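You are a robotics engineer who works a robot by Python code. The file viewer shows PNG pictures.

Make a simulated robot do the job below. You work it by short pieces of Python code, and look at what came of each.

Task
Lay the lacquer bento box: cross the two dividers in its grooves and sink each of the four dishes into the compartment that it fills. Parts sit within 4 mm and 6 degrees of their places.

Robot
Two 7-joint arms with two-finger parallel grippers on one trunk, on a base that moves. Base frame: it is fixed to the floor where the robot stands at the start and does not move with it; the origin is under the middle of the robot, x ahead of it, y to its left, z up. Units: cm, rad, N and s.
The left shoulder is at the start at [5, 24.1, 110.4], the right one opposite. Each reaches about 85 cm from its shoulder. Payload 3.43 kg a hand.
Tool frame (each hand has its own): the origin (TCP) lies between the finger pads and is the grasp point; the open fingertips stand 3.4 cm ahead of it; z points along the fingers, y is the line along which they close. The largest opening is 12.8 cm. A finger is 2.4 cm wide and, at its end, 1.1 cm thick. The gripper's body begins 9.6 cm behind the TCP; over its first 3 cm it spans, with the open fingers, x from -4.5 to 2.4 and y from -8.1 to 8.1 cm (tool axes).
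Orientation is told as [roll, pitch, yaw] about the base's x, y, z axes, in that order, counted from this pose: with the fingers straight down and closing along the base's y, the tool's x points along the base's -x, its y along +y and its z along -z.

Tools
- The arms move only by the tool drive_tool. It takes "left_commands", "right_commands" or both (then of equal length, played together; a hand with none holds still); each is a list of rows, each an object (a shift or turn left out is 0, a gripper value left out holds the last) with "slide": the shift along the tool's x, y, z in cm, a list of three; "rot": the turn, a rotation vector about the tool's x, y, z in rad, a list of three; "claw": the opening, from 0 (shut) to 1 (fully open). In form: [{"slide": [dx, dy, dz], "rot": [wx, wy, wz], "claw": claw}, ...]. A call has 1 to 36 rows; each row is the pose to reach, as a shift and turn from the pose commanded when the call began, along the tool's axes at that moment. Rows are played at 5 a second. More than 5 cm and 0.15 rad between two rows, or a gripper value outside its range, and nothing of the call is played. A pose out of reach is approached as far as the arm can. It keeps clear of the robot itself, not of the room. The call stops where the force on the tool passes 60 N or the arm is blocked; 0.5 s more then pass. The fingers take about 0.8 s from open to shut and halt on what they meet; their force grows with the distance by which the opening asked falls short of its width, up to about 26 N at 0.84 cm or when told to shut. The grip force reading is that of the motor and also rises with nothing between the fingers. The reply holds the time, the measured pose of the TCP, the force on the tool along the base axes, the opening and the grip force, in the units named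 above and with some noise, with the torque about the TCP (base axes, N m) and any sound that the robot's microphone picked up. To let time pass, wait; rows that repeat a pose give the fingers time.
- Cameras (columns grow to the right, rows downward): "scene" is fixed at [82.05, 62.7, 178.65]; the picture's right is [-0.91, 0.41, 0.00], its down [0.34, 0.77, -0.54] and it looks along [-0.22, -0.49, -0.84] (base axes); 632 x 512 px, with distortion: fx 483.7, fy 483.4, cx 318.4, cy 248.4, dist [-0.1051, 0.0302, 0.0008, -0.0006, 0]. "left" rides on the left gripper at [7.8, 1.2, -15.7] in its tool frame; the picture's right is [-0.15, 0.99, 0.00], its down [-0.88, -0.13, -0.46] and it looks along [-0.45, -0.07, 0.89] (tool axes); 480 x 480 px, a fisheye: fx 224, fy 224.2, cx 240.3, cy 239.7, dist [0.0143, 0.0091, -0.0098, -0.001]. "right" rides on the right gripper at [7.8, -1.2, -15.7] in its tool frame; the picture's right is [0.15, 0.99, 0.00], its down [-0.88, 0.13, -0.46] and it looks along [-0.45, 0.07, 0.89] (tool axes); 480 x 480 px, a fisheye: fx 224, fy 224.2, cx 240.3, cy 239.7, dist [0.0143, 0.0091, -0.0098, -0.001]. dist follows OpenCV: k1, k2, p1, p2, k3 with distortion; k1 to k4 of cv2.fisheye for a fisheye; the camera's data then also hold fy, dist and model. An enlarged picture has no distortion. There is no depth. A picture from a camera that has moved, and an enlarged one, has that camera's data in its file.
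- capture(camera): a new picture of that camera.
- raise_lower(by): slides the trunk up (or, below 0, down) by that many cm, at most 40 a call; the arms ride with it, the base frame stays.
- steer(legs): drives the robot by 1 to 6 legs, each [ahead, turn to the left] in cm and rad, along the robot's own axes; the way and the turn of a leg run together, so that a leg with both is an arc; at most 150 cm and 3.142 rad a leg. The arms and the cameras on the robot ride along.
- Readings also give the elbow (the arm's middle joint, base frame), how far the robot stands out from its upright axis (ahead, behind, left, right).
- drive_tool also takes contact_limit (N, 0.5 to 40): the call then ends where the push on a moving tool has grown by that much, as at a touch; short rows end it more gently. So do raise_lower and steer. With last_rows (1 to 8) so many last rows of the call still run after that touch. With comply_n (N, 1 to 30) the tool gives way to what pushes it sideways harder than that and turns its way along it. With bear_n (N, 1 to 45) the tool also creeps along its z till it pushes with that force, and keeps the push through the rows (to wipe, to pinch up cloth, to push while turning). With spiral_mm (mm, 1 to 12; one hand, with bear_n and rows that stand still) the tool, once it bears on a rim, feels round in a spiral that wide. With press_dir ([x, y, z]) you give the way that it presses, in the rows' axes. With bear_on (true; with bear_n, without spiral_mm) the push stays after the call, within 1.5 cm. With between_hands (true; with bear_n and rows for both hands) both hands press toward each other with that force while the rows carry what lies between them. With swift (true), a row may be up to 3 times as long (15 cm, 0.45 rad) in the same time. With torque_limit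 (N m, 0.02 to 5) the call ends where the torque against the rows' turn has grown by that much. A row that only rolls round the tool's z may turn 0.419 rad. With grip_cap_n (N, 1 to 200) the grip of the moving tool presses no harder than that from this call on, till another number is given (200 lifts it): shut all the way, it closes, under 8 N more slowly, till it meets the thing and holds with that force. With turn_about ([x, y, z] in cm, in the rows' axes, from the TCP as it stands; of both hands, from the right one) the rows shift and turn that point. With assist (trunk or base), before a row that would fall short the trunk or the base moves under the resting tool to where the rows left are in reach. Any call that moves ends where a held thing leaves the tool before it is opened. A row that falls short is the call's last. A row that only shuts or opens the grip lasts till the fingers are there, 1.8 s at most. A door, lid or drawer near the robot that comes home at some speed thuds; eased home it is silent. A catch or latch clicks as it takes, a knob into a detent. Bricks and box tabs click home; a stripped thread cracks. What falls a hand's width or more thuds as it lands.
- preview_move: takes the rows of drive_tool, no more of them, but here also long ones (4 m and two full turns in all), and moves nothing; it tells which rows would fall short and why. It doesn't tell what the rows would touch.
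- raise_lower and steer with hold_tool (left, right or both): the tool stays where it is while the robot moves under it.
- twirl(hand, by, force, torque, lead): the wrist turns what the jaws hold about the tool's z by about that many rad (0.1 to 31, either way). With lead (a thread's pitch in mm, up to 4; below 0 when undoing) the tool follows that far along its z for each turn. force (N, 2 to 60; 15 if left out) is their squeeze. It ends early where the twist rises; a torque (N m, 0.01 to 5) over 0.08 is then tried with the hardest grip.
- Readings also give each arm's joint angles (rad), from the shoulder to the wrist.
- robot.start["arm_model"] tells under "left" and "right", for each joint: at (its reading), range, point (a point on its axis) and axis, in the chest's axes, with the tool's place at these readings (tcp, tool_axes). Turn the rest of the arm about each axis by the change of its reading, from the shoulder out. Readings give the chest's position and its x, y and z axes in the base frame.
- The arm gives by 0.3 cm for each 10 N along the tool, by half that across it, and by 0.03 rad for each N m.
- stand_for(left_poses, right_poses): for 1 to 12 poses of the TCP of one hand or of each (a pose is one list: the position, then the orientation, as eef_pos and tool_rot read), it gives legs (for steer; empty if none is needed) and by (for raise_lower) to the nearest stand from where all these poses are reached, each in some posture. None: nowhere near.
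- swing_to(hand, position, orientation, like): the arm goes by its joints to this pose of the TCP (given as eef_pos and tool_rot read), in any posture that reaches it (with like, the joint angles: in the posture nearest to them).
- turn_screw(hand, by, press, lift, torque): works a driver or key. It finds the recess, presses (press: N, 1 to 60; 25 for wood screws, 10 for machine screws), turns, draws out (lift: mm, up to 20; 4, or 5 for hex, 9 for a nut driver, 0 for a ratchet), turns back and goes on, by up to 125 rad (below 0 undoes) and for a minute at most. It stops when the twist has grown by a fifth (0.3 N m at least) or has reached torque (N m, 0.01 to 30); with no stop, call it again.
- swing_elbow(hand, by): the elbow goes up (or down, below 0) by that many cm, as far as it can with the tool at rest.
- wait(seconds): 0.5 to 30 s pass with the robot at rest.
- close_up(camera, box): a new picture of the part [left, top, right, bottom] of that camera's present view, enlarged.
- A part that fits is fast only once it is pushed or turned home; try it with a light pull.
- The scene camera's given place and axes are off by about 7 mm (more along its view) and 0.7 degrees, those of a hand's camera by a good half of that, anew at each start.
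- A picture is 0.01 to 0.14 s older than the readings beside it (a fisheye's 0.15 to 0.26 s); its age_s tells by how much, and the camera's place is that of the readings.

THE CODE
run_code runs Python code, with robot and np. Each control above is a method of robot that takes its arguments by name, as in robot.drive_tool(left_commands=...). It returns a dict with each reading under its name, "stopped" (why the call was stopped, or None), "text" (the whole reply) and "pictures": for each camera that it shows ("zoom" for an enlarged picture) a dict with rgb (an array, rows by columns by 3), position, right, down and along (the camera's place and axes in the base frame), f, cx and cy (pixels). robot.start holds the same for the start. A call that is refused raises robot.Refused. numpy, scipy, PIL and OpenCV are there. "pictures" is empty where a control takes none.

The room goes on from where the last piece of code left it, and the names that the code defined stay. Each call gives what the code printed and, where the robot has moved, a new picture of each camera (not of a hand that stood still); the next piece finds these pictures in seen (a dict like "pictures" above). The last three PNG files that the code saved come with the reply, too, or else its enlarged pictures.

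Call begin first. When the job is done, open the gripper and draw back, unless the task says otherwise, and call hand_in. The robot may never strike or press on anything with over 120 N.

Request:
begin()

```text
The code runs in /workdir/runs/start0.
clock: 0.0
left_eef_pos: [45.03, 40.86, 118.49]
left_tool_rot: [0.0, -0.002, 0.002]
left_force: [-0.6, 0.4, -1.3]
left_ft_torque: [0.0, 0.0, 0.0]
left_gripper_width: 12.8
left_finger_force: 0.1
left_joint angles: [-0.447, 2.428, 0.66, 1.129, 2.264, -1.885, 0.148]
left_elbow: [16.88, 43.48, 131.58]
right_eef_pos: [37.14, -2.81, 117.42]
right_tool_rot: [0.003, 0.0, 0.0]
right_force: [-0.3, -0.6, 0.4]
right_ft_torque: [-0.02, 0.02, 0.01]
right_gripper_width: 12.79
right_finger_force: 0.1
right_joint angles: [2.131, 0.216, -1.286, 1.407, -1.042, 2.011, -1.749]
right_elbow: [30.67, -28.9, 127.18]
trunk travel left (down, up): [-27.5, 12.6]
robot x, y, heading: [0.31, -0.13, -0.005]
stands out: [49.5, 28.0, 50.6, 35.6]
chest position: [0.01, -0.09, 110.23]
chest axes: [[1.0, 0.0, 0.0], [0.0, 1.0, 0.0], [0.0, 0.0, 1.0]]
at 0 s; pictures: scene, right, left
```

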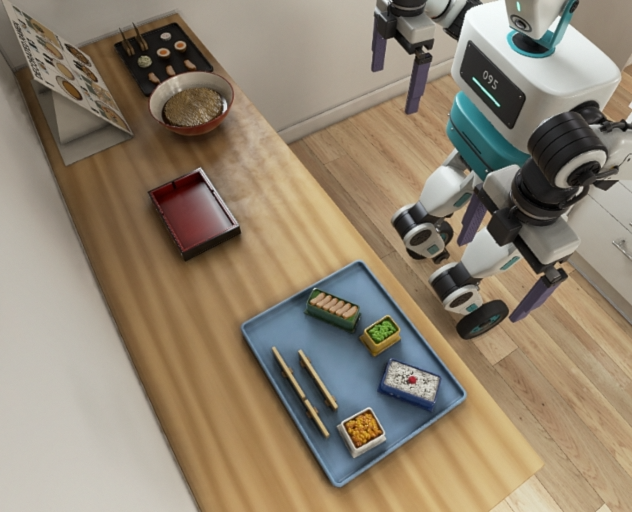

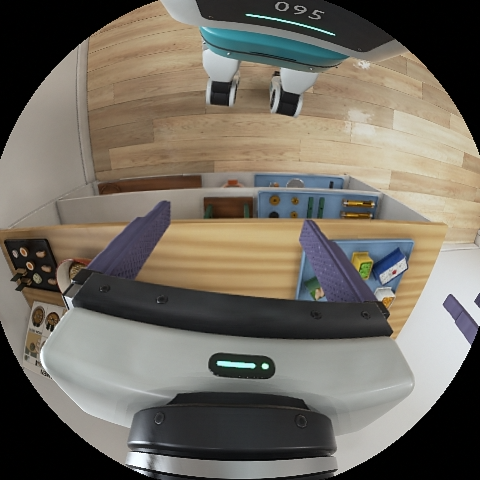

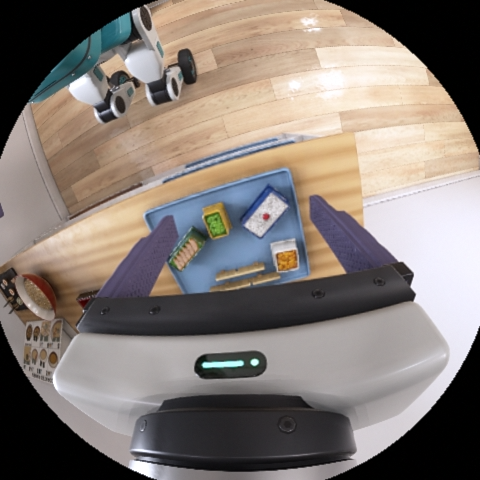

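```python
import json
print(robot.start.keys())
for k,v in robot.start['pictures'].items():
    print(k, {kk:vv for kk,vv in v.items() if kk!='rgb'})
print(robot.start['arm_model'])
from PIL import Image
a=robot.close_up(camera='scene',box=[135,155,255,270])
print(a.keys()); print({kk:vv for kk,vv in a['pictures']['zoom'].items() if kk!='rgb'}, a['pictures']['zoom']['rgb'].shape)
Zbox=a['pictures']['zoom']
b=robot.close_up(camera='scene',box=[230,250,480,495])
Ztray=b['pictures']['zoom']
c=robot.close_up(camera='scene',box=[255,335,375,450])
Zdiv=c['pictures']['zoom']
```

```text
dict_keys(['stopped', 'text', 'clock', 'left_eef_pos', 'left_tool_rot', 'left_force', 'left_ft_torque', 'left_gripper_width', 'left_finger_force', 'left_joint angles', 'left_elbow', 'right_eef_pos', 'right_tool_rot', 'right_force', 'right_ft_torque', 'right_gripper_width', 'right_finger_force', 'right_joint angles', 'right_elbow', 'trunk travel left (down, up)', 'robot x, y, heading', 'stands out', 'chest position', 'chest axes', 'pictures', 'arm_model'])
scene {'position': array([ 82.05,  62.7 , 178.65]), 'right': array([-0.9139,  0.4061,  0.    ]), 'down': array([ 0.3422,  0.7701, -0.5383]), 'along': array([-0.2186, -0.492 , -0.8427]), 'f': 483.7, 'cx': 318.4, 'cy': 248.4, 'fy': 483.4, 'dist': array([-0.1051,  0.0302,  0.0008, -0.0006,  0.    ]), 'model': 'radial', 'age_s': 0.085}
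right {'position': array([ 29.32,  -4.02, 133.  ]), 'right': array([-0.1461,  0.9892,  0.002 ]), 'down': array([0.88  , 0.129 , 0.4572]), 'along': array([ 0.452 ,  0.0684, -0.8894]), 'f': 224.0, 'cx': 240.3, 'cy': 239.7, 'fy': 224.2, 'dist': array([ 0.0143,  0.0091, -0.0098, -0.001 ]), 'model': 'fisheye', 'age_s': 0.235}
left {'position': array([ 37.  ,  41.88, 134.04]), 'right': array([ 1.459e-01,  9.893e-01, -1.000e-04]), 'down': array([ 0.8797, -0.1296,  0.4576]), 'along': array([ 0.4526, -0.0669, -0.8892]), 'f': 224.0, 'cx': 240.3, 'cy': 239.7, 'fy': 224.2, 'dist': array([ 0.0143,  0.0091, -0.0098, -0.001 ]), 'model': 'fisheye', 'age_s': 0.22}
{'left': {'at': [-0.44663, 2.42845, 0.66008, 1.1301, 2.26439, -1.88513, 0.14905], 'range': [[-1.15192, 2.96706], [-0.40143, 2.56563], [-2.56563, 2.56563], [0.03491, 2.51327], [-2.86234, 2.86234], [-2.00713, 2.00713], [-3.00197, 3.00197]], 'point': [[5.0, 17.68, 0.0], [5.0, 24.12, 0.0], [8.04, 30.2, 6.34], [16.9, 43.47, 21.19], [25.76, 43.7, 25.38], [44.94, 40.84, 31.69], [44.95, 40.84, 26.19]], 'axis': [[0.0, -1.0, 0.0], [0.9019, 0.0, -0.4319], [-0.3266, -0.6543, -0.6821], [0.3299, 0.5974, -0.731], [-0.9404, 0.1403, -0.3097], [-0.1475, -0.9891, -0.0002], [-0.0006, -0.0001, 1.0]], 'slides': [False, False, False, False, False, False, False], 'tcp': [44.96, 40.84, 8.09], 'tool_axes': [[-1.0, -0.0009, -0.0006], [-0.0009, 1.0, 0.0001], [0.0006, 0.0001, -1.0]]}, 'right': {'at': [2.13157, 0.2166, -1.28683, 1.40708, -1.04266, 2.00992, -1.74812], 'range': [[-1.15192, 2.96706], [-0.40143, 2.56563], [-2.56563, 2.56563], [0.03491, 2.51327], [-2.86234, 2.86234], [-2.00713, 2.00713], [-3.00197, 3.00197]], 'point': [[5.0, -17.67, 0.0], [5.0, -24.11, 0.0], [12.69, -26.11, 4.83], [30.69, -28.9, 16.8], [33.85, -21.09, 21.81], [37.12, -2.93, 30.52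], [37.12, -2.92, 25.02]], 'axis': [[0.0, -1.0, 0.0], [0.5319, 0.0, -0.8468], [0.8271, -0.2148, 0.5194], [-0.5615, -0.2736, 0.7809], [0.16, 0.89, 0.4269], [-0.9842, 0.1771, -0.0003], [0.0006, 0.0019, -1.0]], 'slides': [False, False, False, False, False, False, False], 'tcp': [37.13, -2.88, 6.92], 'tool_axes': [[-1.0, 0.0008, -0.0006], [0.0008, 1.0, 0.0019], [0.0006, 0.0019, -1.0]]}}
dict_keys(['stopped', 'text', '4.36 times; it has an f, cx and cy of its own', 'pictures'])
{'position': array([ 82.05,  62.7 , 178.65]), 'right': array([-0.9139,  0.4061,  0.    ]), 'down': array([ 0.3422,  0.7701, -0.5383]), 'along': array([-0.2186, -0.492 , -0.8427]), 'f': 2108.7, 'cx': 861.4, 'cy': 415.2, 'age_s': 0.085} (511, 632, 3)
at 0 s; pictures: 002_zoom.png, 003_zoom.png, 004_zoom.png
```

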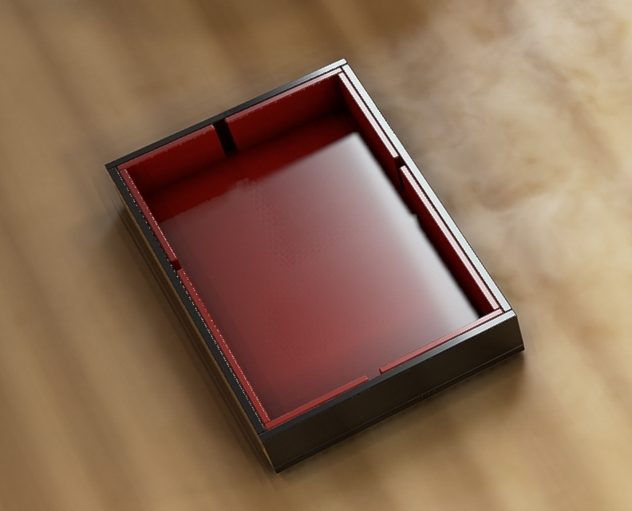

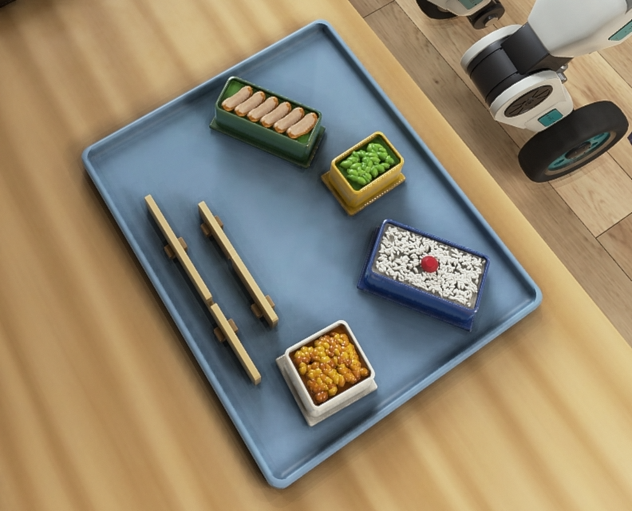

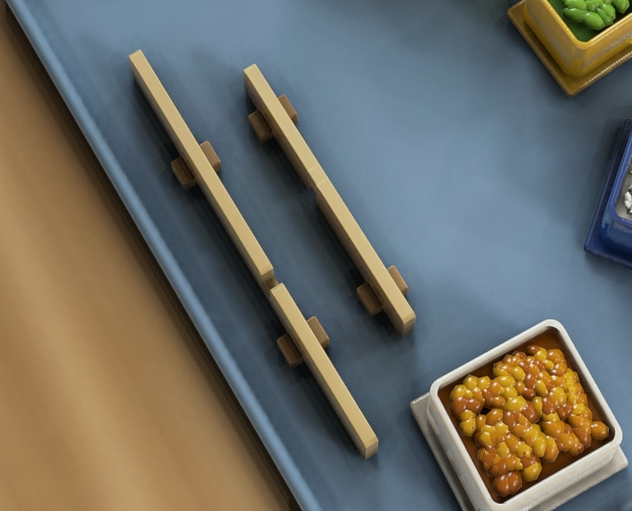

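```python
import cv2
from scipy.spatial.transform import Rotation as Rot
from PIL import Image, ImageDraw
np.set_printoptions(precision=3,suppress=True,linewidth=150)
def Kmat(p): return np.array([[p['f'],0,p['cx']],[0,p.get('fy',p['f']),p['cy']],[0,0,1.]])
def camR(p): return np.stack([p['right'],p['down'],p['along']],1)
def ray(p,uv):
    uv=np.array(uv,float).reshape(-1,1,2)
    if p.get('model')=='fisheye': n=cv2.fisheye.undistortPoints(uv,Kmat(p),np.array(p['dist'],float))
    elif p.get('model')=='radial': n=cv2.undistortPoints(uv,Kmat(p),np.array(p['dist'],float))
    else: n=cv2.undistortPoints(uv,Kmat(p),None)
    n=n.reshape(-1,2); d=np.c_[n,np.ones(len(n))]@camR(p).T
    return d/np.linalg.norm(d,axis=1,keepdims=True)
def hit(p,uv,z):
    d=ray(p,uv); o=np.array(p['position']); t=(z-o[2])/d[:,2]
    r=o+d*t[:,None]
    return r[0] if np.ndim(uv)==1 else r
def proj(p,X):
    X=np.array(X,float).reshape(-1,3); c=(X-p['position'])@camR(p)
    if p.get('model')=='fisheye': u,_=cv2.fisheye.projectPoints(c.reshape(-1,1,3),np.zeros(3),np.zeros(3),Kmat(p),np.array(p['dist'],float))
    else: u,_=cv2.projectPoints(c,np.zeros(3),np.zeros(3),Kmat(p),np.array(p['dist'],float) if p.get('model')=='radial' else None)
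    return u.reshape(-1,2)
def tri(obs):
    A=np.zeros((3,3));b=np.zeros(3)
    for p,uv in obs:
        d=ray(p,uv)[0]; M=np.eye(3)-np.outer(d,d); A+=M; b+=M@p['position']
    X=np.linalg.solve(A,b)
    return X,[float(np.linalg.norm(np.cross(X-p['position'],ray(p,uv)[0]))) for p,uv in obs]
S=robot.start['pictures']
print(tri([(S['scene'],(413,380)),(S['left'],(266,216))]))
print(tri([(S['scene'],(360,261)),(S['left'],(144,212)),(S['right'],(303,243))]))
print(tri([(S['scene'],(467,395)),(S['left'],(290,168)),(S['right'],(414,240))]))
print(tri([(S['scene'],(543,466)),(S['left'],(355,132)),(S['right'],(447,225))]))
```

```text
(array([54.698, 44.789, 89.841]), [0.021962182000111772, 0.021962182000114416])
(array([51.213, 15.406, 85.571]), [0.4737548664270416, 0.7420838839298362, 0.9199712680830597])
(array([45.742, 51.106, 85.776]), [0.4078415131295036, 0.37123134354370246, 0.4825076902458944])
(array([38.754, 68.503, 83.105]), [0.3717262008537273, 0.36373400827058616, 0.5861079928840258])
at 0 s; pictures: none, as the robot has not moved
```

```python
for z in (88,):
    print('box top',hit(Zbox,[(105,165),(345,59),(514,311),(263,433)],z))
print('box bottom',hit(Zbox,[(524,348),(277,472)],84))
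print('long',hit(Zdiv,[(135,52),(275,282),(372,445)],88))
print('short',hit(Zdiv,[(250,67),(316,175),(409,318)],88))
for n,uv in dict(green=(268,108),yellow=(367,163),blue=(430,263),white=(330,365)).items(): print(n,hit(Ztray,uv,88.5))
print('tray',hit(Ztray,[(80,152),(321,17),(545,297),(278,491)],85.5))
print('table',hit(S['scene'],[(543,466),(178,12),(17,72),(200,511)],84))
print('bowl',hit(S['scene'],[(190,102)],90))
```

```text
box top [[ 90.037 -22.155  88.   ]
 [ 75.708 -24.304  88.   ]
 [ 72.614  -3.608  88.   ]
 [ 86.718  -1.576  88.   ]]
box bottom [[72.502 -3.972 84.   ]
 [86.897 -1.762 84.   ]]
long [[76.079 27.257 88.   ]
 [74.312 39.403 88.   ]
 [73.264 47.144 88.   ]]
short [[71.554 30.051 88.   ]
 [70.819 35.84  88.   ]
 [69.688 43.116 88.   ]]
green [61.421 23.68  88.5  ]
yellow [54.978 33.152 88.5  ]
blue [54.304 44.425 88.5  ]
white [67.004 48.777 88.5  ]
tray [[80.598 19.054 85.5  ]
 [50.535 14.544 85.5  ]
 [45.03  51.099 85.5  ]
 [75.263 55.736 85.5  ]]
table [[  38.757   68.418   84.   ]
 [  62.53  -103.877   84.   ]
 [ 119.153  -94.372   84.   ]
 [  99.013   49.326   84.   ]]
bowl [[ 71.914 -47.195  90.   ]]
at 0 s; pictures: none, as the robot has not moved
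```

```python
a=robot.close_up(camera='scene',box=[370,130,632,360]); Zr=a['pictures']['zoom']
b=robot.close_up(camera='right',box=[170,0,350,140]); Zr2=b['pictures']['zoom']
print(tri([(S['scene'],(485,320)),(S['left'],(190,66))]))
poses=[[74.7,37.2,88,0,0,0.15+np.pi/2],[81.3,-12.9,88,0,0,0.15+np.pi/2],[85,-17,90,0,0,0.15],[54,44,90,0,0,0.15]]
print(robot.stand_for(left_poses=poses))
poses=[[74.7,37.2,88,0,0,0.15-np.pi/2],[81.3,-12.9,88,0,0,0.15-np.pi/2],[85,-17,90,0,0,0.15],[54,44,90,0,0,0.15]]
print(robot.stand_for(left_poses=poses))
print(robot.stand_for(right_poses=poses))
```

```text
(array([-1.737, 22.713, 19.928]), [0.3102157414576804, 0.3102157414576642])
{'stopped': None, 'text': 'legs: [[0.0, -0.588], [27.04, 0.0], [0.0, 0.065]]\nby: 0.0', 'legs': [[0.0, -0.588], [27.04, 0.0], [0.0, 0.065]], 'by': 0.0, 'pictures': {}}
{'stopped': None, 'text': 'legs: [[0.0, -0.588], [27.04, 0.0], [0.0, 0.065]]\nby: 0.0', 'legs': [[0.0, -0.588], [27.04, 0.0], [0.0, 0.065]], 'by': 0.0, 'pictures': {}}
{'stopped': None, 'text': 'legs: [[0.0, 0.464], [16.77, 0.0], [0.0, 0.583]]\nby: 0.0', 'legs': [[0.0, 0.464], [16.77, 0.0], [0.0, 0.583]], 'by': 0.0, 'pictures': {}}
at 0 s; pictures: scene, 005_zoom.png, 006_zoom.png
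```

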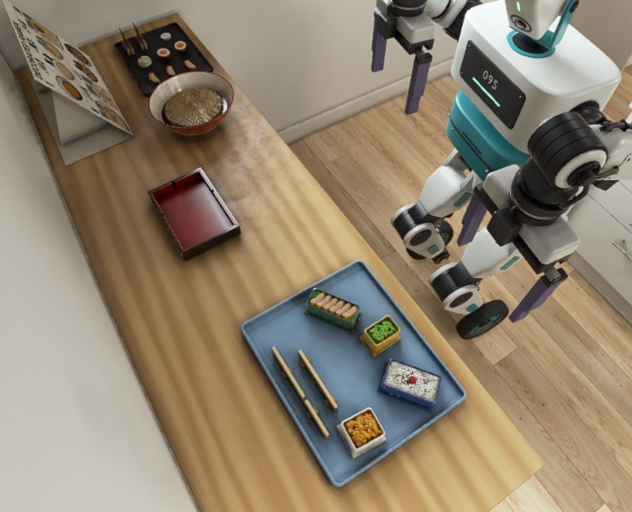

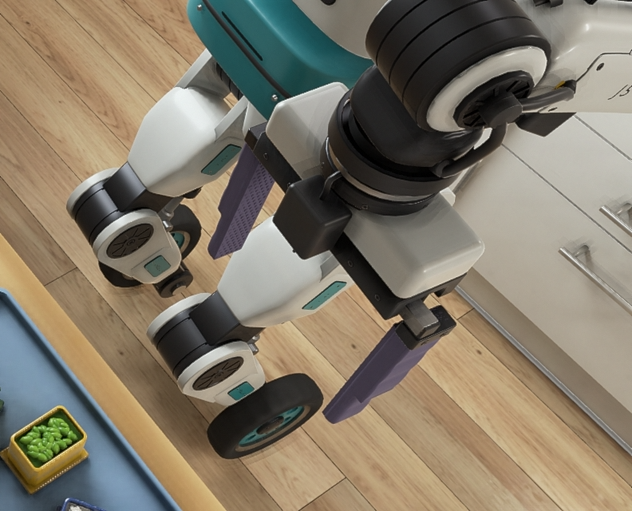

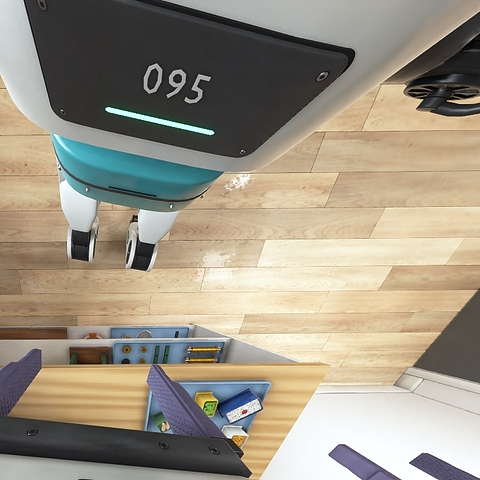

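```python
print('lknee',tri([(S['scene'],(447,281)),(S['right'],(286,108)),(S['left'],(162,98))]))
print('rknee',tri([(S['scene'],(404,219)),(S['right'],(221,100)),(S['left'],(108,115))]))
AM=robot.start['arm_model']
def fk(hand,q,full=False):
    m=AM[hand]; T=np.eye(4); pts=[];ax=[]
    for i in range(7):
        p=np.array(m['point'][i]);a=np.array(m['axis'][i]);a=a/np.linalg.norm(a)
        pts.append(T[:3,:3]@p+T[:3,3]); ax.append(T[:3,:3]@a)
        R=Rot.from_rotvec(a*(q[i]-m['at'][i])).as_matrix(); Ti=np.eye(4);Ti[:3,:3]=R;Ti[:3,3]=p-R@p
        T=T@Ti
    P=T[:3,:3]@np.array(m['tcp'])+T[:3,3]; R=T[:3,:3]@np.array(m['tool_axes']).T
    return (P,R,np.array(pts),np.array(ax)) if full else (P,R)
R0=np.diag([-1.,1,-1])
def rpy2R(r): return Rot.from_euler('xyz',r).as_matrix()@R0
def R2rpy(R): return Rot.from_matrix(R@R0.T).as_euler('xyz')
from scipy.optimize import least_squares
def ik(hand,P,R,base,q0,chz=110.2):
    Rb=Rot.from_euler('z',base[2]).as_matrix()
    Pl=Rb.T@(np.array(P)-[base[0],base[1],chz]); Rl=Rb.T@R
    rg=np.array(AM[hand]['range'])
    def f(q):
        p,r=fk(hand,q)
        return np.r_[p-Pl,30*Rot.from_matrix(r@Rl.T).as_rotvec(),0.02*(q-q0)]
    s=least_squares(f,np.clip(q0,rg[:,0]+.06,rg[:,1]-.06),bounds=(rg[:,0]+.05,rg[:,1]-.05))
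    return s.x,np.linalg.norm(s.fun[:6])
qL=np.array(robot.start['left_joint angles'])
for base in [(18,-10,-0.5),(18,-5,-0.5),(20,-10,-0.8),(20,-20,0.14),(20,-12,-0.3)]:
    print(base)
    for P,yaw in [((74.7,37.2,88),0.15+np.pi/2),((74.7,37.2,88),0.15-np.pi/2),((81.3,-12.9,88),0.15+np.pi/2),((81.3,-12.9,88),0.15-np.pi/2),((85,-17,90),0.15),((54,44,90),0.15),((67,49,90),0.15)]:
        q,e=ik('left',P,rpy2R([0,0,yaw]),base,qL); print(P,round(yaw,2),q,round(e,2))
```

```text
lknee (array([15.938, 12.585, 43.827]), [1.3164075112749731, 0.878506783910635, 1.3397604955627058])
rknee (array([ 16.784, -12.44 ,  45.643]), [1.3889831893982478, 0.9122033768349163, 1.6514258222995744])
(18, -10, -0.5)
(74.7, 37.2, 88) 1.72 [-0.248  2.252 -0.823  1.374  2.719 -0.945  1.379] 0.0
(74.7, 37.2, 88) -1.42 [-0.779  1.314  1.075  1.374  1.332 -1.804 -1.353] 0.0
(81.3, -12.9, 88) 1.72 [-1.102  2.516  0.827  1.353  2.058 -1.207  2.724] 1.9
(81.3, -12.9, 88) -1.42 [-1.102  2.516  0.827  1.353  2.058 -1.207 -0.418] 1.9
(85, -17, 90) 0.15 [-1.102  2.516  0.892  1.301  2.043 -1.21   1.136] 5.77
(54, 44, 90) 0.15 [-1.102  0.702  1.623  1.835  1.299 -1.957 -0.024] 1.97
(67, 49, 90) 0.15 [-0.967  1.162  1.479  1.228  1.176 -1.919 -0.161] 0.0
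(18, -5, -0.5)
(74.7, 37.2, 88) 1.72 [-0.299  2.348 -0.763  1.517  2.753 -0.867  1.467] 0.0
(74.7, 37.2, 88) -1.42 [-0.739  1.324  1.001  1.518  1.371 -1.803 -1.188] 0.0
(81.3, -12.9, 88) 1.72 [-1.102  2.516  0.881  1.415  2.018 -1.164  2.809] 5.11
(81.3, -12.9, 88) -1.42 [-1.102  2.516  0.881  1.415  2.018 -1.164 -0.333] 5.11
(85, -17, 90) 0.15 [-1.102  2.516  0.933  1.361  2.011 -1.158  1.212] 8.99
(54, 44, 90) 0.15 [-1.102  0.675  1.588  2.013  1.359 -1.957  0.146] 2.13
(67, 49, 90) 0.15 [-0.937  1.114  1.429  1.444  1.228 -1.957  0.019] 0.0
(20, -10, -0.8)
(74.7, 37.2, 88) 1.72 [-1.058  0.853  1.621  1.465  1.167 -1.957  1.609] 0.0
(74.7, 37.2, 88) -1.42 [-1.102  0.852  1.621  1.465  1.203 -1.929 -1.52 ] 0.0
(81.3, -12.9, 88) 1.72 [-0.601  2.516 -0.019  1.684  2.474 -0.869  2.588] 0.0
(81.3, -12.9, 88) -1.42 [-0.772  2.082  0.536  1.684  1.911 -1.247 -0.247] 0.0
(85, -17, 90) 0.15 [-0.806  2.357  0.402  1.427  2.217 -1.161  1.14 ] 0.0
(54, 44, 90) 0.15 [ 0.515  2.516 -2.084  1.569  2.812 -0.878 -0.812] 4.0
(67, 49, 90) 0.15 [ 1.102  2.428 -1.694  1.183  2.075 -1.324 -0.381] 0.0
(20, -20, 0.14)
(74.7, 37.2, 88) 1.72 [-1.102  2.516  0.376  0.848  2.491 -1.175  1.408] 4.21
(74.7, 37.2, 88) -1.42 [-1.102  2.516  0.376  0.848  2.491 -1.175 -1.733] 4.21
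(81.3, -12.9, 88) 1.72 [-1.102  2.516  1.066  1.743  1.888 -0.949  2.568] 19.82
(81.3, -12.9, 88) -1.42 [-1.102  2.516  1.066  1.743  1.888 -0.949 -0.574] 19.83
(85, -17, 90) 0.15 [-1.102  2.516  1.109  1.733  1.888 -0.923  1.004] 23.99
(54, 44, 90) 0.15 [-0.654  1.924  0.409  1.29   1.919 -1.395 -0.12 ] 0.0
(67, 49, 90) 0.15 [-1.102  2.457  0.029  0.629  2.812 -1.261 -0.527] 3.51
(20, -12, -0.3)
(74.7, 37.2, 88) 1.72 [-0.402  2.088 -0.234  1.301  2.28  -1.132  1.633] 0.0
(74.7, 37.2, 88) -1.42 [-0.523  1.694  0.428  1.301  1.7   -1.505 -1.338] 0.0
(81.3, -12.9, 88) 1.72 [-1.102  2.516  0.95   1.537  1.965 -1.13   2.756] 7.48
(81.3, -12.9, 88) -1.42 [-1.102  2.516  0.95   1.537  1.965 -1.13  -0.385] 7.48
(85, -17, 90) 0.15 [-1.102  2.516  1.001  1.496  1.962 -1.118  1.168] 11.43
(54, 44, 90) 0.15 [-1.086  0.969  1.505  1.8    1.372 -1.957  0.048] 0.0
(67, 49, 90) 0.15 [-0.664  1.386  1.022  1.181  1.295 -1.832 -0.117] 0.0
at 0 s; pictures: none, as the robot has not moved
```

```python
qR=np.array(robot.start['right_joint angles'])
for sg in ([1,1,1,1,1,1,1],[1,1,-1,1,-1,1,-1],[1,1,-1,1,-1,-1,-1]):
    print(sg,fk('left',qR*sg)[0],R2rpy(fk('left',qR*sg)[1]))
rg=np.array(AM['left']['range'])
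rng=np.random.default_rng(0)
for base in [(18,-8,-0.5),(18,-8,-0.7)]:
    print(base)
    for P,yaw in [((74.7,37.2,88),0.15-np.pi/2),((81.3,-12.9,88),0.15-np.pi/2),((85,-17,90),0.15),((54,44,90),0.15),((67,49,90),0.15)]:
        sols=[]
        for k in range(10):
            q,e=ik('left',P,rpy2R([0,0,yaw]),base,rng.uniform(rg[:,0],rg[:,1]))
            sols.append((round(e,1),-round(np.min(np.minimum(q-rg[:,0],rg[:,1]-q)),2),tuple(np.round(q,2).tolist())))
        sols.sort(); print(P,round(yaw,2)); 
        for s in sols[:4]: print('   ',s)
```

```text
[1, 1, 1, 1, 1, 1, 1] [37.083  2.902  6.925] [-0.001  0.001 -0.001]
[1, 1, -1, 1, -1, 1, -1] [27.176 56.311  0.685] [-0.223  0.042  0.364]
[1, 1, -1, 1, -1, -1, -1] [28.972 47.47  42.422] [-2.496  0.11   0.048]
(18, -8, -0.5)
(74.7, 37.2, 88) -1.42
    (np.float64(0.0), np.float64(-0.62), (0.7, 1.86, -0.94, 1.43, -1.32, 1.39, 1.85))
    (np.float64(0.0), np.float64(-0.61), (2.17, 0.47, 1.96, 1.43, 0.86, 1.08, 0.61))
    (np.float64(0.0), np.float64(-0.6), (0.34, 1.96, -0.79, 1.44, 2.01, -1.24, -1.35))
    (np.float64(0.0), np.float64(-0.32), (1.88, 0.39, 1.75, 1.44, -1.91, -1.32, -2.68))
(81.3, -12.9, 88) -1.42
    (np.float64(0.0), np.float64(-0.11), (1.25, 0.51, -0.91, 1.18, 1.1, -1.9, -0.43))
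    (np.float64(0.0), np.float64(-0.06), (1.21, 0.48, -0.81, 1.18, 1.01, -1.95, -0.46))
    (np.float64(0.0), np.float64(-0.05), (1.2, 0.47, -0.79, 1.18, 0.99, -1.96, -0.46))
    (np.float64(0.0), np.float64(-0.05), (2.03, -0.35, 2.46, 1.18, 0.84, 1.17, 1.75))
(85, -17, 90) 0.15
    (np.float64(0.0), np.float64(-0.09), (1.34, 0.23, -0.66, 0.75, -2.4, 1.92, -2.24))
    (np.float64(0.0), np.float64(-0.05), (1.31, 0.18, -0.49, 0.75, 0.57, -1.96, 0.85))
    (np.float64(0.0), np.float64(-0.05), (1.31, 0.18, -0.49, 0.75, 0.57, -1.96, 0.85))
    (np.float64(0.0), np.float64(-0.05), (1.93, -0.22, 2.52, 0.75, 0.68, 1.33, -2.73))
(54, 44, 90) 0.15
    (np.float64(0.0), np.float64(-0.37), (2.6, 0.55, 1.56, 1.89, 0.76, 0.87, 1.66))
    (np.float64(0.0), np.float64(-0.1), (1.3, 0.63, 1.45, 1.89, -1.44, -1.91, -1.84))
    (np.float64(0.0), np.float64(-0.06), (0.93, 2.51, -1.45, 1.89, 1.99, -1.17, -0.03))
    (np.float64(0.0), np.float64(-0.05), (1.93, 2.42, -1.49, 1.89, 1.4, -1.96, 0.07))
(67, 49, 90) 0.15
    (np.float64(0.0), np.float64(-0.48), (1.76, 0.7, 1.53, 1.32, 1.41, 1.53, 1.77))
    (np.float64(0.0), np.float64(-0.29), (1.52, 0.72, 1.44, 1.32, 1.65, 1.72, 1.76))
    (np.float64(0.0), np.float64(-0.25), (0.16, 2.22, -1.2, 1.32, -0.53, 1.04, 2.75))
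    (np.float64(0.0), np.float64(-0.21), (-0.43, 2.35, -1.3, 1.32, 0.28, 0.99, 2.26))
(18, -8, -0.7)
(74.7, 37.2, 88) -1.42
    (np.float64(0.0), np.float64(-0.83), (2.13, 0.67, 1.69, 1.47, 1.06, 1.18, 0.41))
    (np.float64(0.0), np.float64(-0.38), (1.56, 0.66, 1.52, 1.47, 1.59, 1.63, 0.29))
    (np.float64(0.0), np.float64(-0.15), (-0.5, 2.4, -1.33, 1.47, -2.71, -0.9, -2.39))
    (np.float64(0.0), np.float64(-0.05), (-0.9, 1.03, 1.42, 1.47, 1.17, -1.96, -1.42))
(81.3, -12.9, 88) -1.42
    (np.float64(0.0), np.float64(-0.14), (1.24, 0.92, -1.03, 1.45, -1.81, 1.82, 2.86))
    (np.float64(0.0), np.float64(-0.13), (-0.89, 2.44, 0.46, 1.45, 2.22, -1.1, -0.43))
    (np.float64(0.0), np.float64(-0.07), (1.99, -0.33, 2.17, 1.45, 1.09, 1.21, 1.51))
    (np.float64(0.0), np.float64(-0.05), (1.07, 0.83, -0.73, 1.45, -1.98, 1.96, 2.81))
(85, -17, 90) 0.15
    (np.float64(0.0), np.float64(-0.44), (1.93, 0.73, -2.13, 1.14, -1.2, 1.41, -1.99))
    (np.float64(0.0), np.float64(-0.41), (1.68, 0.79, -1.65, 1.14, -1.5, 1.6, -1.94))
    (np.float64(0.0), np.float64(-0.26), (1.47, 0.77, -1.27, 1.14, -1.73, 1.75, -1.95))
    (np.float64(0.0), np.float64(-0.05), (-1.07, 2.52, 0.68, 1.14, -0.94, 1.27, -2.06))
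(54, 44, 90) 0.15
    (np.float64(0.0), np.float64(-0.56), (2.41, 0.83, 1.23, 1.82, -2.04, -1.15, -1.8))
    (np.float64(0.0), np.float64(-0.24), (-0.67, 2.33, -1.92, 1.82, -2.09, -1.1, -1.77))
    (np.float64(0.0), np.float64(-0.21), (-0.55, 2.36, -1.93, 1.82, 0.96, 1.02, 1.43))
    (np.float64(0.0), np.float64(-0.15), (-1.0, 2.26, -1.85, 1.82, -1.87, -1.32, -1.87))
(67, 49, 90) 0.15
    (np.float64(0.0), np.float64(-0.65), (2.31, 0.97, 1.39, 1.28, -2.11, -1.28, -1.35))
    (np.float64(0.0), np.float64(-0.64), (2.15, 0.98, 1.4, 1.28, -1.97, -1.37, -1.4))
    (np.float64(0.0), np.float64(-0.3), (0.1, 2.27, -1.7, 1.28, 0.0, 0.99, 2.34))
    (np.float64(0.0), np.float64(-0.05), (-1.1, 2.15, -1.74, 1.28, -1.88, -1.42, -1.42))
at 0 s; pictures: none, as the robot has not moved
```

```python
r=robot.steer(legs=[[0,-0.44],[18.5,0]])
print(r['text'])
```

```text
clock: 3.1
left_eef_pos: [74.8, 10.47, 118.38]
left_tool_rot: [-0.001, 0.0, -0.43]
left_force: [0.3, -0.3, -0.3]
left_ft_torque: [0.01, 0.02, 0.02]
left_gripper_width: 12.8
left_finger_force: 0.0
left_joint angles: [-0.447, 2.428, 0.66, 1.131, 2.264, -1.885, 0.148]
left_elbow: [50.47, 24.79, 131.5]
right_eef_pos: [49.45, -25.91, 117.22]
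right_tool_rot: [0.002, -0.001, -0.429]
right_force: [-0.2, 0.4, 0.5]
right_ft_torque: [0.01, 0.01, -0.03]
right_gripper_width: 12.79
right_finger_force: 0.0
right_joint angles: [2.131, 0.216, -1.286, 1.407, -1.044, 2.011, -1.749]
right_elbow: [32.81, -46.88, 127.38]
trunk travel left (down, up): [-27.5, 12.6]
robot x, y, heading: [16.84, -7.76, -0.432]
stands out: [49.5, 28.0, 50.6, 35.5]
chest position: [16.99, -7.68, 110.35]
chest axes: [[0.9088, -0.4172, -0.0003], [0.4172, 0.9088, 0.0], [0.0003, -0.0001, 1.0]]
at 3 s; pictures: scene, right, left
```

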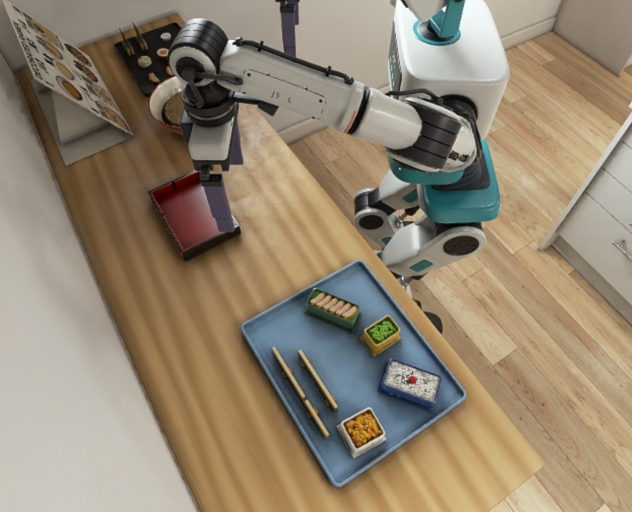

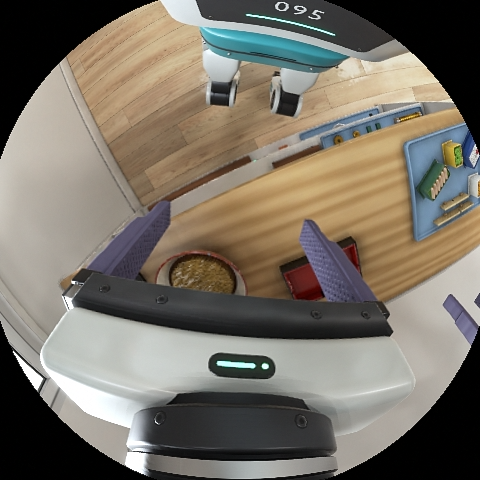

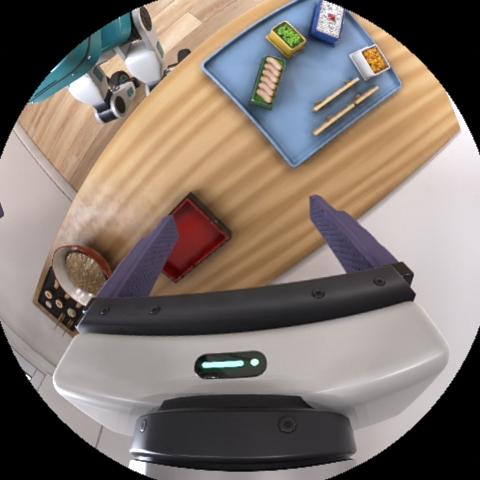

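```python
last=r
def upd(r):
    global last
    last=r; return r
def pose(hand='left',r=None):
    r=r or last
    return np.array(r[hand+'_eef_pos']),rpy2R(r[hand+'_tool_rot'])
def brief(r,hand='left'):
    print('stop',r['stopped'],'| pos',r[hand+'_eef_pos'],'rot',r[hand+'_tool_rot'],'F',r[hand+'_force'],'T',r[hand+'_ft_torque'],'w',r[hand+'_gripper_width'],'ff',r[hand+'_finger_force'],'q',r[hand+'_joint angles'])
def base(): 
    c=np.array(last['chest position']);a=np.array(last['chest axes'])
    return (c[0],c[1],np.arctan2(a[0][1],a[0][0])),c[2]
L=[]
for i in range(6):
    r=upd(robot.wait(seconds=0.5)); c=robot.capture(camera='left'); p=c['pictures']['left']
    print(r['left_eef_pos'],r['left_tool_rot'],p['position'],p['along'],p['right'])
print(c['text'])
b,cz=base();print(b)
for P,yaw in [((68,36,105),0.15),((74.7,37.2,88),0.15+np.pi/2),((74.7,37.2,88),0.15-np.pi/2),((54,44,90),0.15),((81,-13,90),0.15),((81,-13,90),0.15-np.pi/2),((81,-13,90),0.15+np.pi/2)]:
    for q0 in ([1.9,0.9,-1.9,1.4,-1.3,1.4,-1.5],[1.9,0.9,-1.9,1.4,1.8,-1.4,1.5]):
        q,e=ik('left',P,rpy2R([0,0,yaw]),b,np.array(q0),cz); print(P,round(yaw,2),q,round(e,2),fk('left',q,True)[2][3])
```

```text
[74.82, 10.47, 118.4] [-0.001, 0.0, -0.43] [ 68.2   14.71 134.14] [ 0.382 -0.249 -0.89 ] [ 0.546  0.838 -0.   ]
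[74.83, 10.47, 118.4] [-0.001, 0.0, -0.43] [ 68.21  14.71 134.14] [ 0.382 -0.249 -0.89 ] [ 0.546  0.838 -0.   ]
[74.83, 10.47, 118.4] [-0.001, 0.0, -0.43] [ 68.21  14.71 134.14] [ 0.382 -0.249 -0.89 ] [ 0.546  0.838 -0.   ]
[74.83, 10.47, 118.4] [-0.001, 0.0, -0.43] [ 68.2   14.71 134.14] [ 0.382 -0.249 -0.89 ] [ 0.546  0.838 -0.   ]
[74.83, 10.47, 118.4] [-0.001, 0.0, -0.43] [ 68.2   14.71 134.14] [ 0.382 -0.249 -0.89 ] [ 0.546  0.838 -0.   ]
[74.83, 10.47, 118.4] [-0.001, 0.0, -0.43] [ 68.21  14.71 134.14] [ 0.382 -0.249 -0.89 ] [ 0.546  0.838 -0.   ]
taken
(np.float64(17.02), np.float64(-7.69), np.float64(-0.43036833044595124))
(68, 36, 105) 0.15 [ 0.765  1.836 -0.401  1.51  -1.39   1.957 -2.736] 0.0 [ 1.23  54.241  6.598]
(68, 36, 105) 0.15 [ 0.765  1.837 -0.401  1.51   1.752 -1.957  0.406] 0.0 [ 1.212 54.236  6.61 ]
(74.7, 37.2, 88) 1.72 [ 1.906  1.629 -1.842  1.365 -1.603  1.629 -1.252] 0.0 [ 5.293 55.18  -0.457]
(74.7, 37.2, 88) 1.72 [ 1.908  1.629 -1.843  1.366  1.539 -1.63   1.89 ] 0.0 [ 5.279 55.18  -0.464]
(74.7, 37.2, 88) -1.42 [ 2.154  1.408 -2.516  2.084 -2.093  1.455 -2.952] 25.54 [11.055 54.519  2.057]
(74.7, 37.2, 88) -1.42 [ 1.904  1.629 -1.84   1.366  1.539 -1.63  -1.252] 0.0 [ 5.282 55.18  -0.457]
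(54, 44, 90) 0.15 [ 1.628  2.301 -1.48   1.901 -1.571  1.711 -2.952] 0.55 [-14.171  48.547  -0.905]
(54, 44, 90) 0.15 [ 1.686  2.302 -1.493  1.886  1.548 -1.749  0.16 ] 0.0 [-14.101  48.533  -2.038]
(81, -13, 90) 0.15 [ 1.769  0.429 -1.873  0.995 -1.3    1.489 -2.034] 0.0 [33.534 35.274  5.141]
(81, -13, 90) 0.15 [ 1.767  0.43  -1.866  0.996  1.836 -1.492  1.109] 0.0 [33.532 35.311  5.071]
(81, -13, 90) -1.42 [ 1.813  0.576 -1.872  1.56  -1.571  1.372 -2.952] 10.84 [31.384 39.41   5.925]
(81, -13, 90) -1.42 [ 1.738  0.437 -1.805  0.996  1.786 -1.519 -0.455] 0.0 [33.581 35.478  4.373]
(81, -13, 90) 1.72 [ 1.813  0.415 -1.97   0.995 -1.22   1.448 -0.476] 0.0 [33.455 34.915  6.227]
(81, -13, 90) 1.72 [ 1.81   0.416 -1.964  0.996  1.916 -1.451  2.667] 0.0 [33.453 34.956  6.165]
at 6 s; pictures: scene
```

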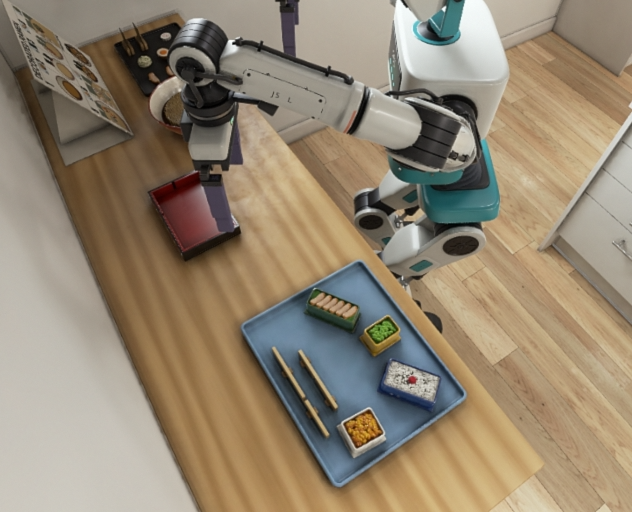

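```python
r=upd(robot.raise_lower(by=8)); brief(r)
b,cz=base()
q,e=ik('left',(68,30,112),rpy2R([0,0,0.15]),b,np.array([1.9,1.5,-1.8,1.4,1.6,-1.6,0.6]),cz);print(q,e)
try:
    r=upd(robot.swing_to(hand='left',position=[68,30,112],orientation=[0,0,0.15],like=q.tolist())); print(r['text'])
except robot.Refused as ex: print(ex)
```

```text
stop None | pos [74.91, 10.51, 126.44] rot [-0.001, 0.0, -0.43] F [-0.7, -0.1, 0.6] T [0.0, 0.02, -0.02] w 12.8 ff 0.0 q [-0.447, 2.426, 0.66, 1.133, 2.264, -1.883, 0.15]
[ 0.685  1.771 -0.287  1.657  1.774 -1.957  0.611] 0.00022183246145621234
clock: 10.4
left_eef_pos: [68.03, 30.01, 111.95]
left_tool_rot: [0.004, 0.0, 0.156]
left_force: [-0.6, 1.0, -0.3]
left_ft_torque: [-0.04, 0.0, 0.02]
left_gripper_width: 12.8
left_finger_force: 0.1
left_joint angles: [0.639, 1.813, -0.286, 1.667, 1.808, -1.911, 0.611]
left_elbow: [42.04, 40.64, 125.33]
right_eef_pos: [49.54, -25.89, 125.34]
right_tool_rot: [0.002, -0.001, -0.429]
right_force: [-0.5, 1.1, 0.0]
right_ft_torque: [0.0, 0.04, -0.03]
right_gripper_width: 12.79
right_finger_force: 0.1
right_joint angles: [2.126, 0.216, -1.285, 1.41, -1.047, 2.009, -1.745]
right_elbow: [32.99, -46.72, 135.16]
trunk travel left (down, up): [-35.5, 4.6]
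robot x, y, heading: [16.89, -7.78, -0.432]
stands out: [41.7, 28.0, 63.1, 35.6]
chest position: [16.97, -7.81, 118.51]
chest axes: [[0.9088, -0.4172, 0.0], [0.4172, 0.9088, 0.0], [0.0, 0.0, 1.0]]
at 10 s; pictures: scene, right, left
```

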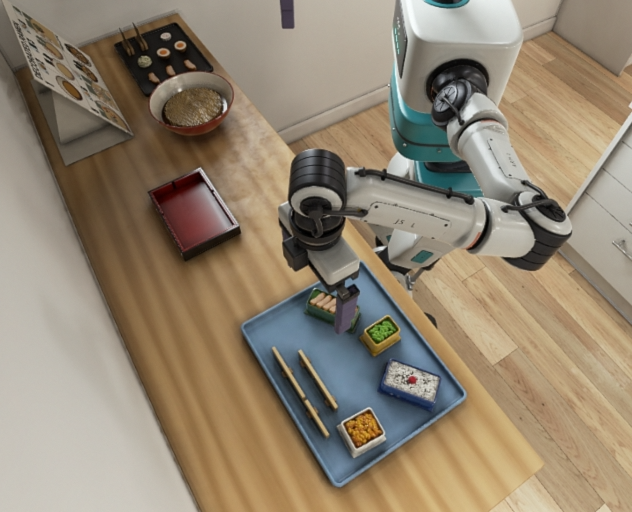

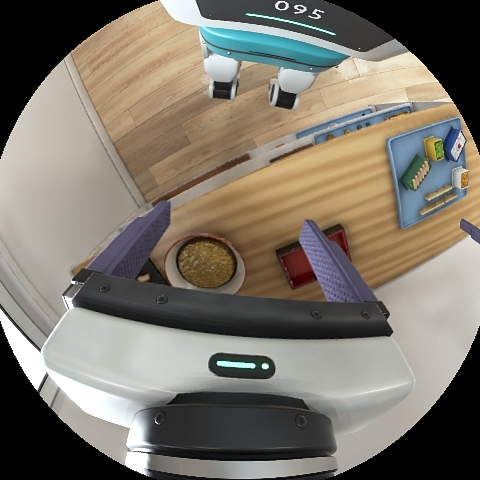

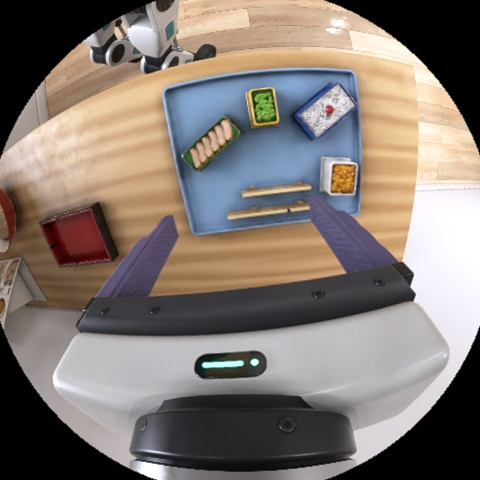

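```python
import time, pickle
def rows_to(P,R,hand='left',step=3.0,rstep=0.1,claw=None,hold=0,frm=None):
    p0,r0=frm if frm is not None else pose(hand)
    d=r0.T@(np.array(P,float)-p0); w=Rot.from_matrix(r0.T@R).as_rotvec()
    n=int(max(1,np.ceil(np.linalg.norm(d)/step),np.ceil(np.linalg.norm(w)/rstep)))
    rows=[]
    for i in range(1,n+1):
        row={'slide':(d*i/n).tolist(),'rot':(w*i/n).tolist()}
        if claw is not None: row['claw']=claw
        rows.append(row)
    return rows+[dict(rows[-1]) for _ in range(hold)]
def goto(P,R,hand='left',step=3.0,rstep=0.1,claw=None,hold=1,check=True,quiet=False,**kw):
    if np.ndim(R)==0: R=rpy2R([0,0,R])
    elif np.ndim(R)==1: R=rpy2R(R)
    rows=rows_to(P,R,hand,step,rstep,claw,hold)
    assert len(rows)<=36,len(rows)
    if check:
        pv=robot.preview_move(**{hand+'_commands':rows})
        if not quiet or 'short' in pv['text']: print('PV:',pv['text'][:400])
    r=upd(robot.drive_tool(**{hand+'_commands':rows},**kw))
    if not quiet or r['stopped']: brief(r,hand)
    return r
def zoomat(cam,X,half,p=None):
    p=p or robot.capture(camera=cam)['pictures'][cam]
    u=proj(p,X)[0]; H,W=p['rgb'].shape[:2]
    hx=half*W/H
    u=np.array([np.clip(u[0],hx,W-hx),np.clip(u[1],half,H-half)])
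    z=robot.close_up(camera=cam,box=[float(u[0]-hx),float(u[1]-half),float(u[0]+hx),float(u[1]+half)])['pictures']['zoom']
    z['eef']=pose(cam) if cam!='scene' else None
    return z
def mont(ps,name,cols=3,scale=1):
    ims=[p['rgb'] if isinstance(p,dict) else p for p in ps]
    h=max(i.shape[0] for i in ims);w=max(i.shape[1] for i in ims)
    rows=(len(ims)+cols-1)//cols; M=np.zeros((rows*h,cols*w,3),np.uint8)
    for k,i in enumerate(ims): M[k//cols*h:k//cols*h+i.shape[0],k%cols*w:k%cols*w+i.shape[1]]=i
    if scale!=1: M=cv2.resize(M,None,fx=scale,fy=scale,interpolation=cv2.INTER_CUBIC)
    Image.fromarray(M).save(name)
r=goto((66,36,99),0.15)
t=time.time()
OBJ=dict(green=(61.4,23.7,87),yellow=(55,33.2,87),blue=(54.3,44.4,87),white=(67,48.8,87),d1=(73.5,31,86),d2=(72,42,86))
V1={k:zoomat('left',X,60) for k,X in OBJ.items()}
print(time.time()-t)
print({k:v for k,v in V1['green'].items() if k!='rgb'})
mont(list(V1.values()),'m.png')
```

```text
PV: every row is in reach
stop None | pos [66.03, 36.12, 98.88] rot [-0.004, 0.002, 0.148] F [0.0, -0.6, 0.6] T [-0.05, 0.02, -0.01] w 12.8 ff 0.0 q [0.794, 2.005, -0.981, 1.745, 1.852, -1.388, 0.386]
13.323357343673706
{'position': array([ 58.17,  36.15, 114.58]), 'right': array([ 0.   ,  1.   , -0.006]), 'down': array([0.89 , 0.002, 0.456]), 'along': array([ 0.456, -0.006, -0.89 ]), 'f': 593.5, 'cx': 574.6, 'cy': 511.2, 'age_s': 0.193, 'eef': (array([66.03, 36.12, 98.88]), array([[-0.989, -0.147, -0.001],
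       [-0.147,  0.989, -0.004],
       [ 0.002, -0.004, -1.   ]]))}
at 12 s; pictures: scene, left, m.png
```

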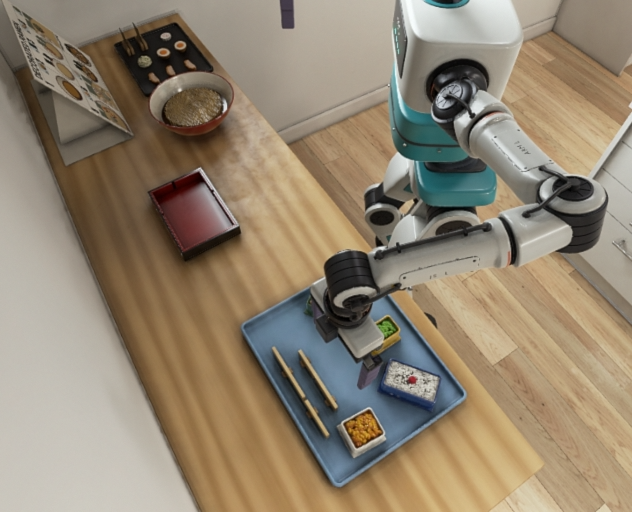

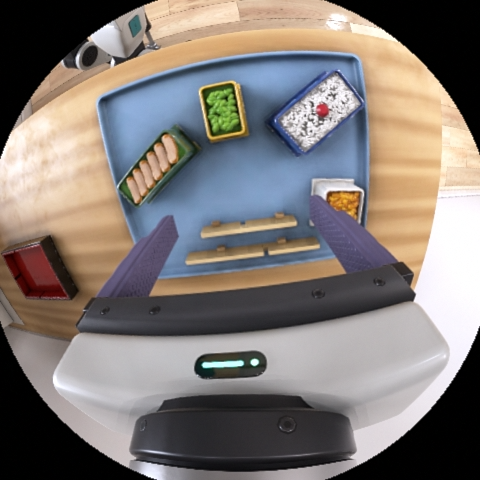

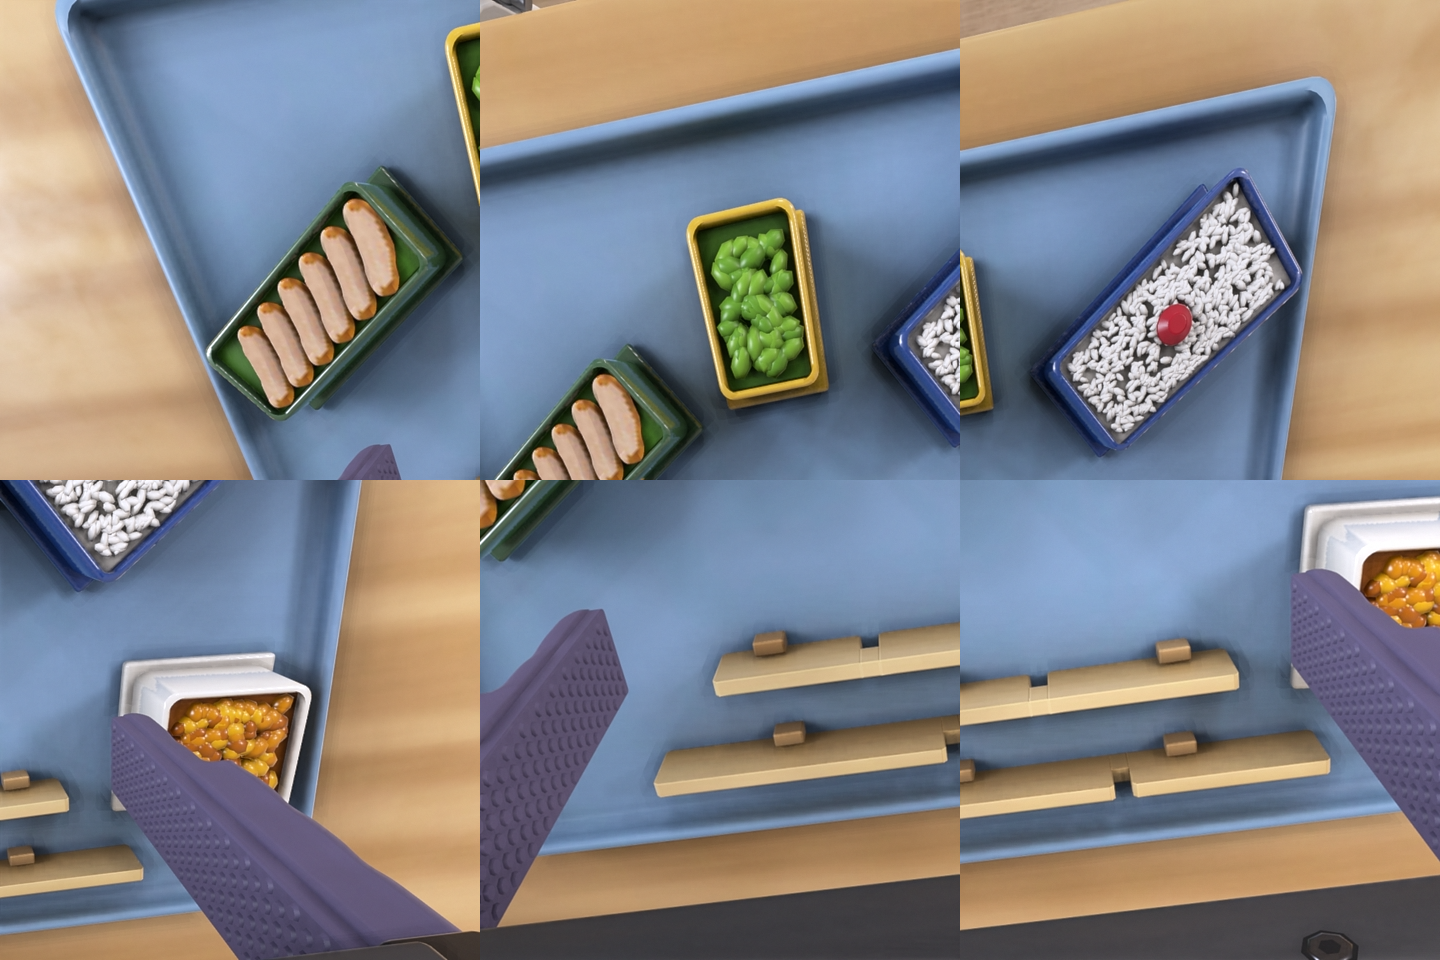

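```python
CAL=[dict(eef=pose(),ims={k:V1[k] for k in ('green','yellow','blue','white')})]
def grab(keys,half=50):
    p=robot.capture(camera='left')['pictures']['left']
    d={}
    for k in keys:
        d[k]=zoomat('left',OBJ[k],half,p)
    CAL.append(dict(eef=pose(),ims=d,full=p)); return d
def settle(): return upd(robot.wait(seconds=0.6))
views=[]
for P,rp in [((60,42,99),(0,0,0.9)),((60,44,99),(0,0,1.7)),((64,42,100),(0,0,0.15)),((62,38,99),(0,0,-0.7)),((60,35,99),(0,0,-1.42))]:
    goto(P,np.array(rp),quiet=True); settle(); brief(last)
    d=grab(['yellow','blue','white']); views+=list(d.values())
mont(views,'m.png',cols=5,scale=0.6)
```

```text
stop None | pos [60.11, 41.96, 99.21] rot [0.001, 0.002, 0.897] F [0.4, -0.3, -0.4] T [0.01, 0.02, -0.01] w 12.8 ff 0.0 q [0.806, 2.231, -1.173, 1.778, 1.969, -1.26, 0.904]
stop None | pos [59.91, 43.93, 98.89] rot [-0.005, 0.001, 1.701] F [-0.3, 0.0, 0.8] T [0.02, 0.01, 0.0] w 12.8 ff 0.1 q [0.698, 2.255, -1.183, 1.719, 2.059, -1.183, 1.604]
stop None | pos [63.99, 41.93, 100.01] rot [-0.004, 0.001, 0.149] F [-0.2, 0.1, 0.7] T [-0.02, 0.0, 0.01] w 12.8 ff 0.1 q [0.841, 2.091, -1.084, 1.646, 1.904, -1.384, 0.19]
stop None | pos [62.12, 37.95, 98.97] rot [0.009, 0.002, -0.7] F [0.1, 0.5, 0.1] T [0.01, -0.02, 0.0] w 12.8 ff 0.0 q [0.927, 2.128, -1.131, 1.845, 1.843, -1.365, -0.506]
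stop None | pos [60.02, 35.08, 99.07] rot [-0.009, -0.001, -1.417] F [1.0, -0.5, -0.1] T [0.0, 0.04, -0.01] w 12.8 ff 0.1 q [0.995, 2.161, -1.152, 1.977, 1.831, -1.391, -1.129]
at 27 s; pictures: scene, left, m.png
```

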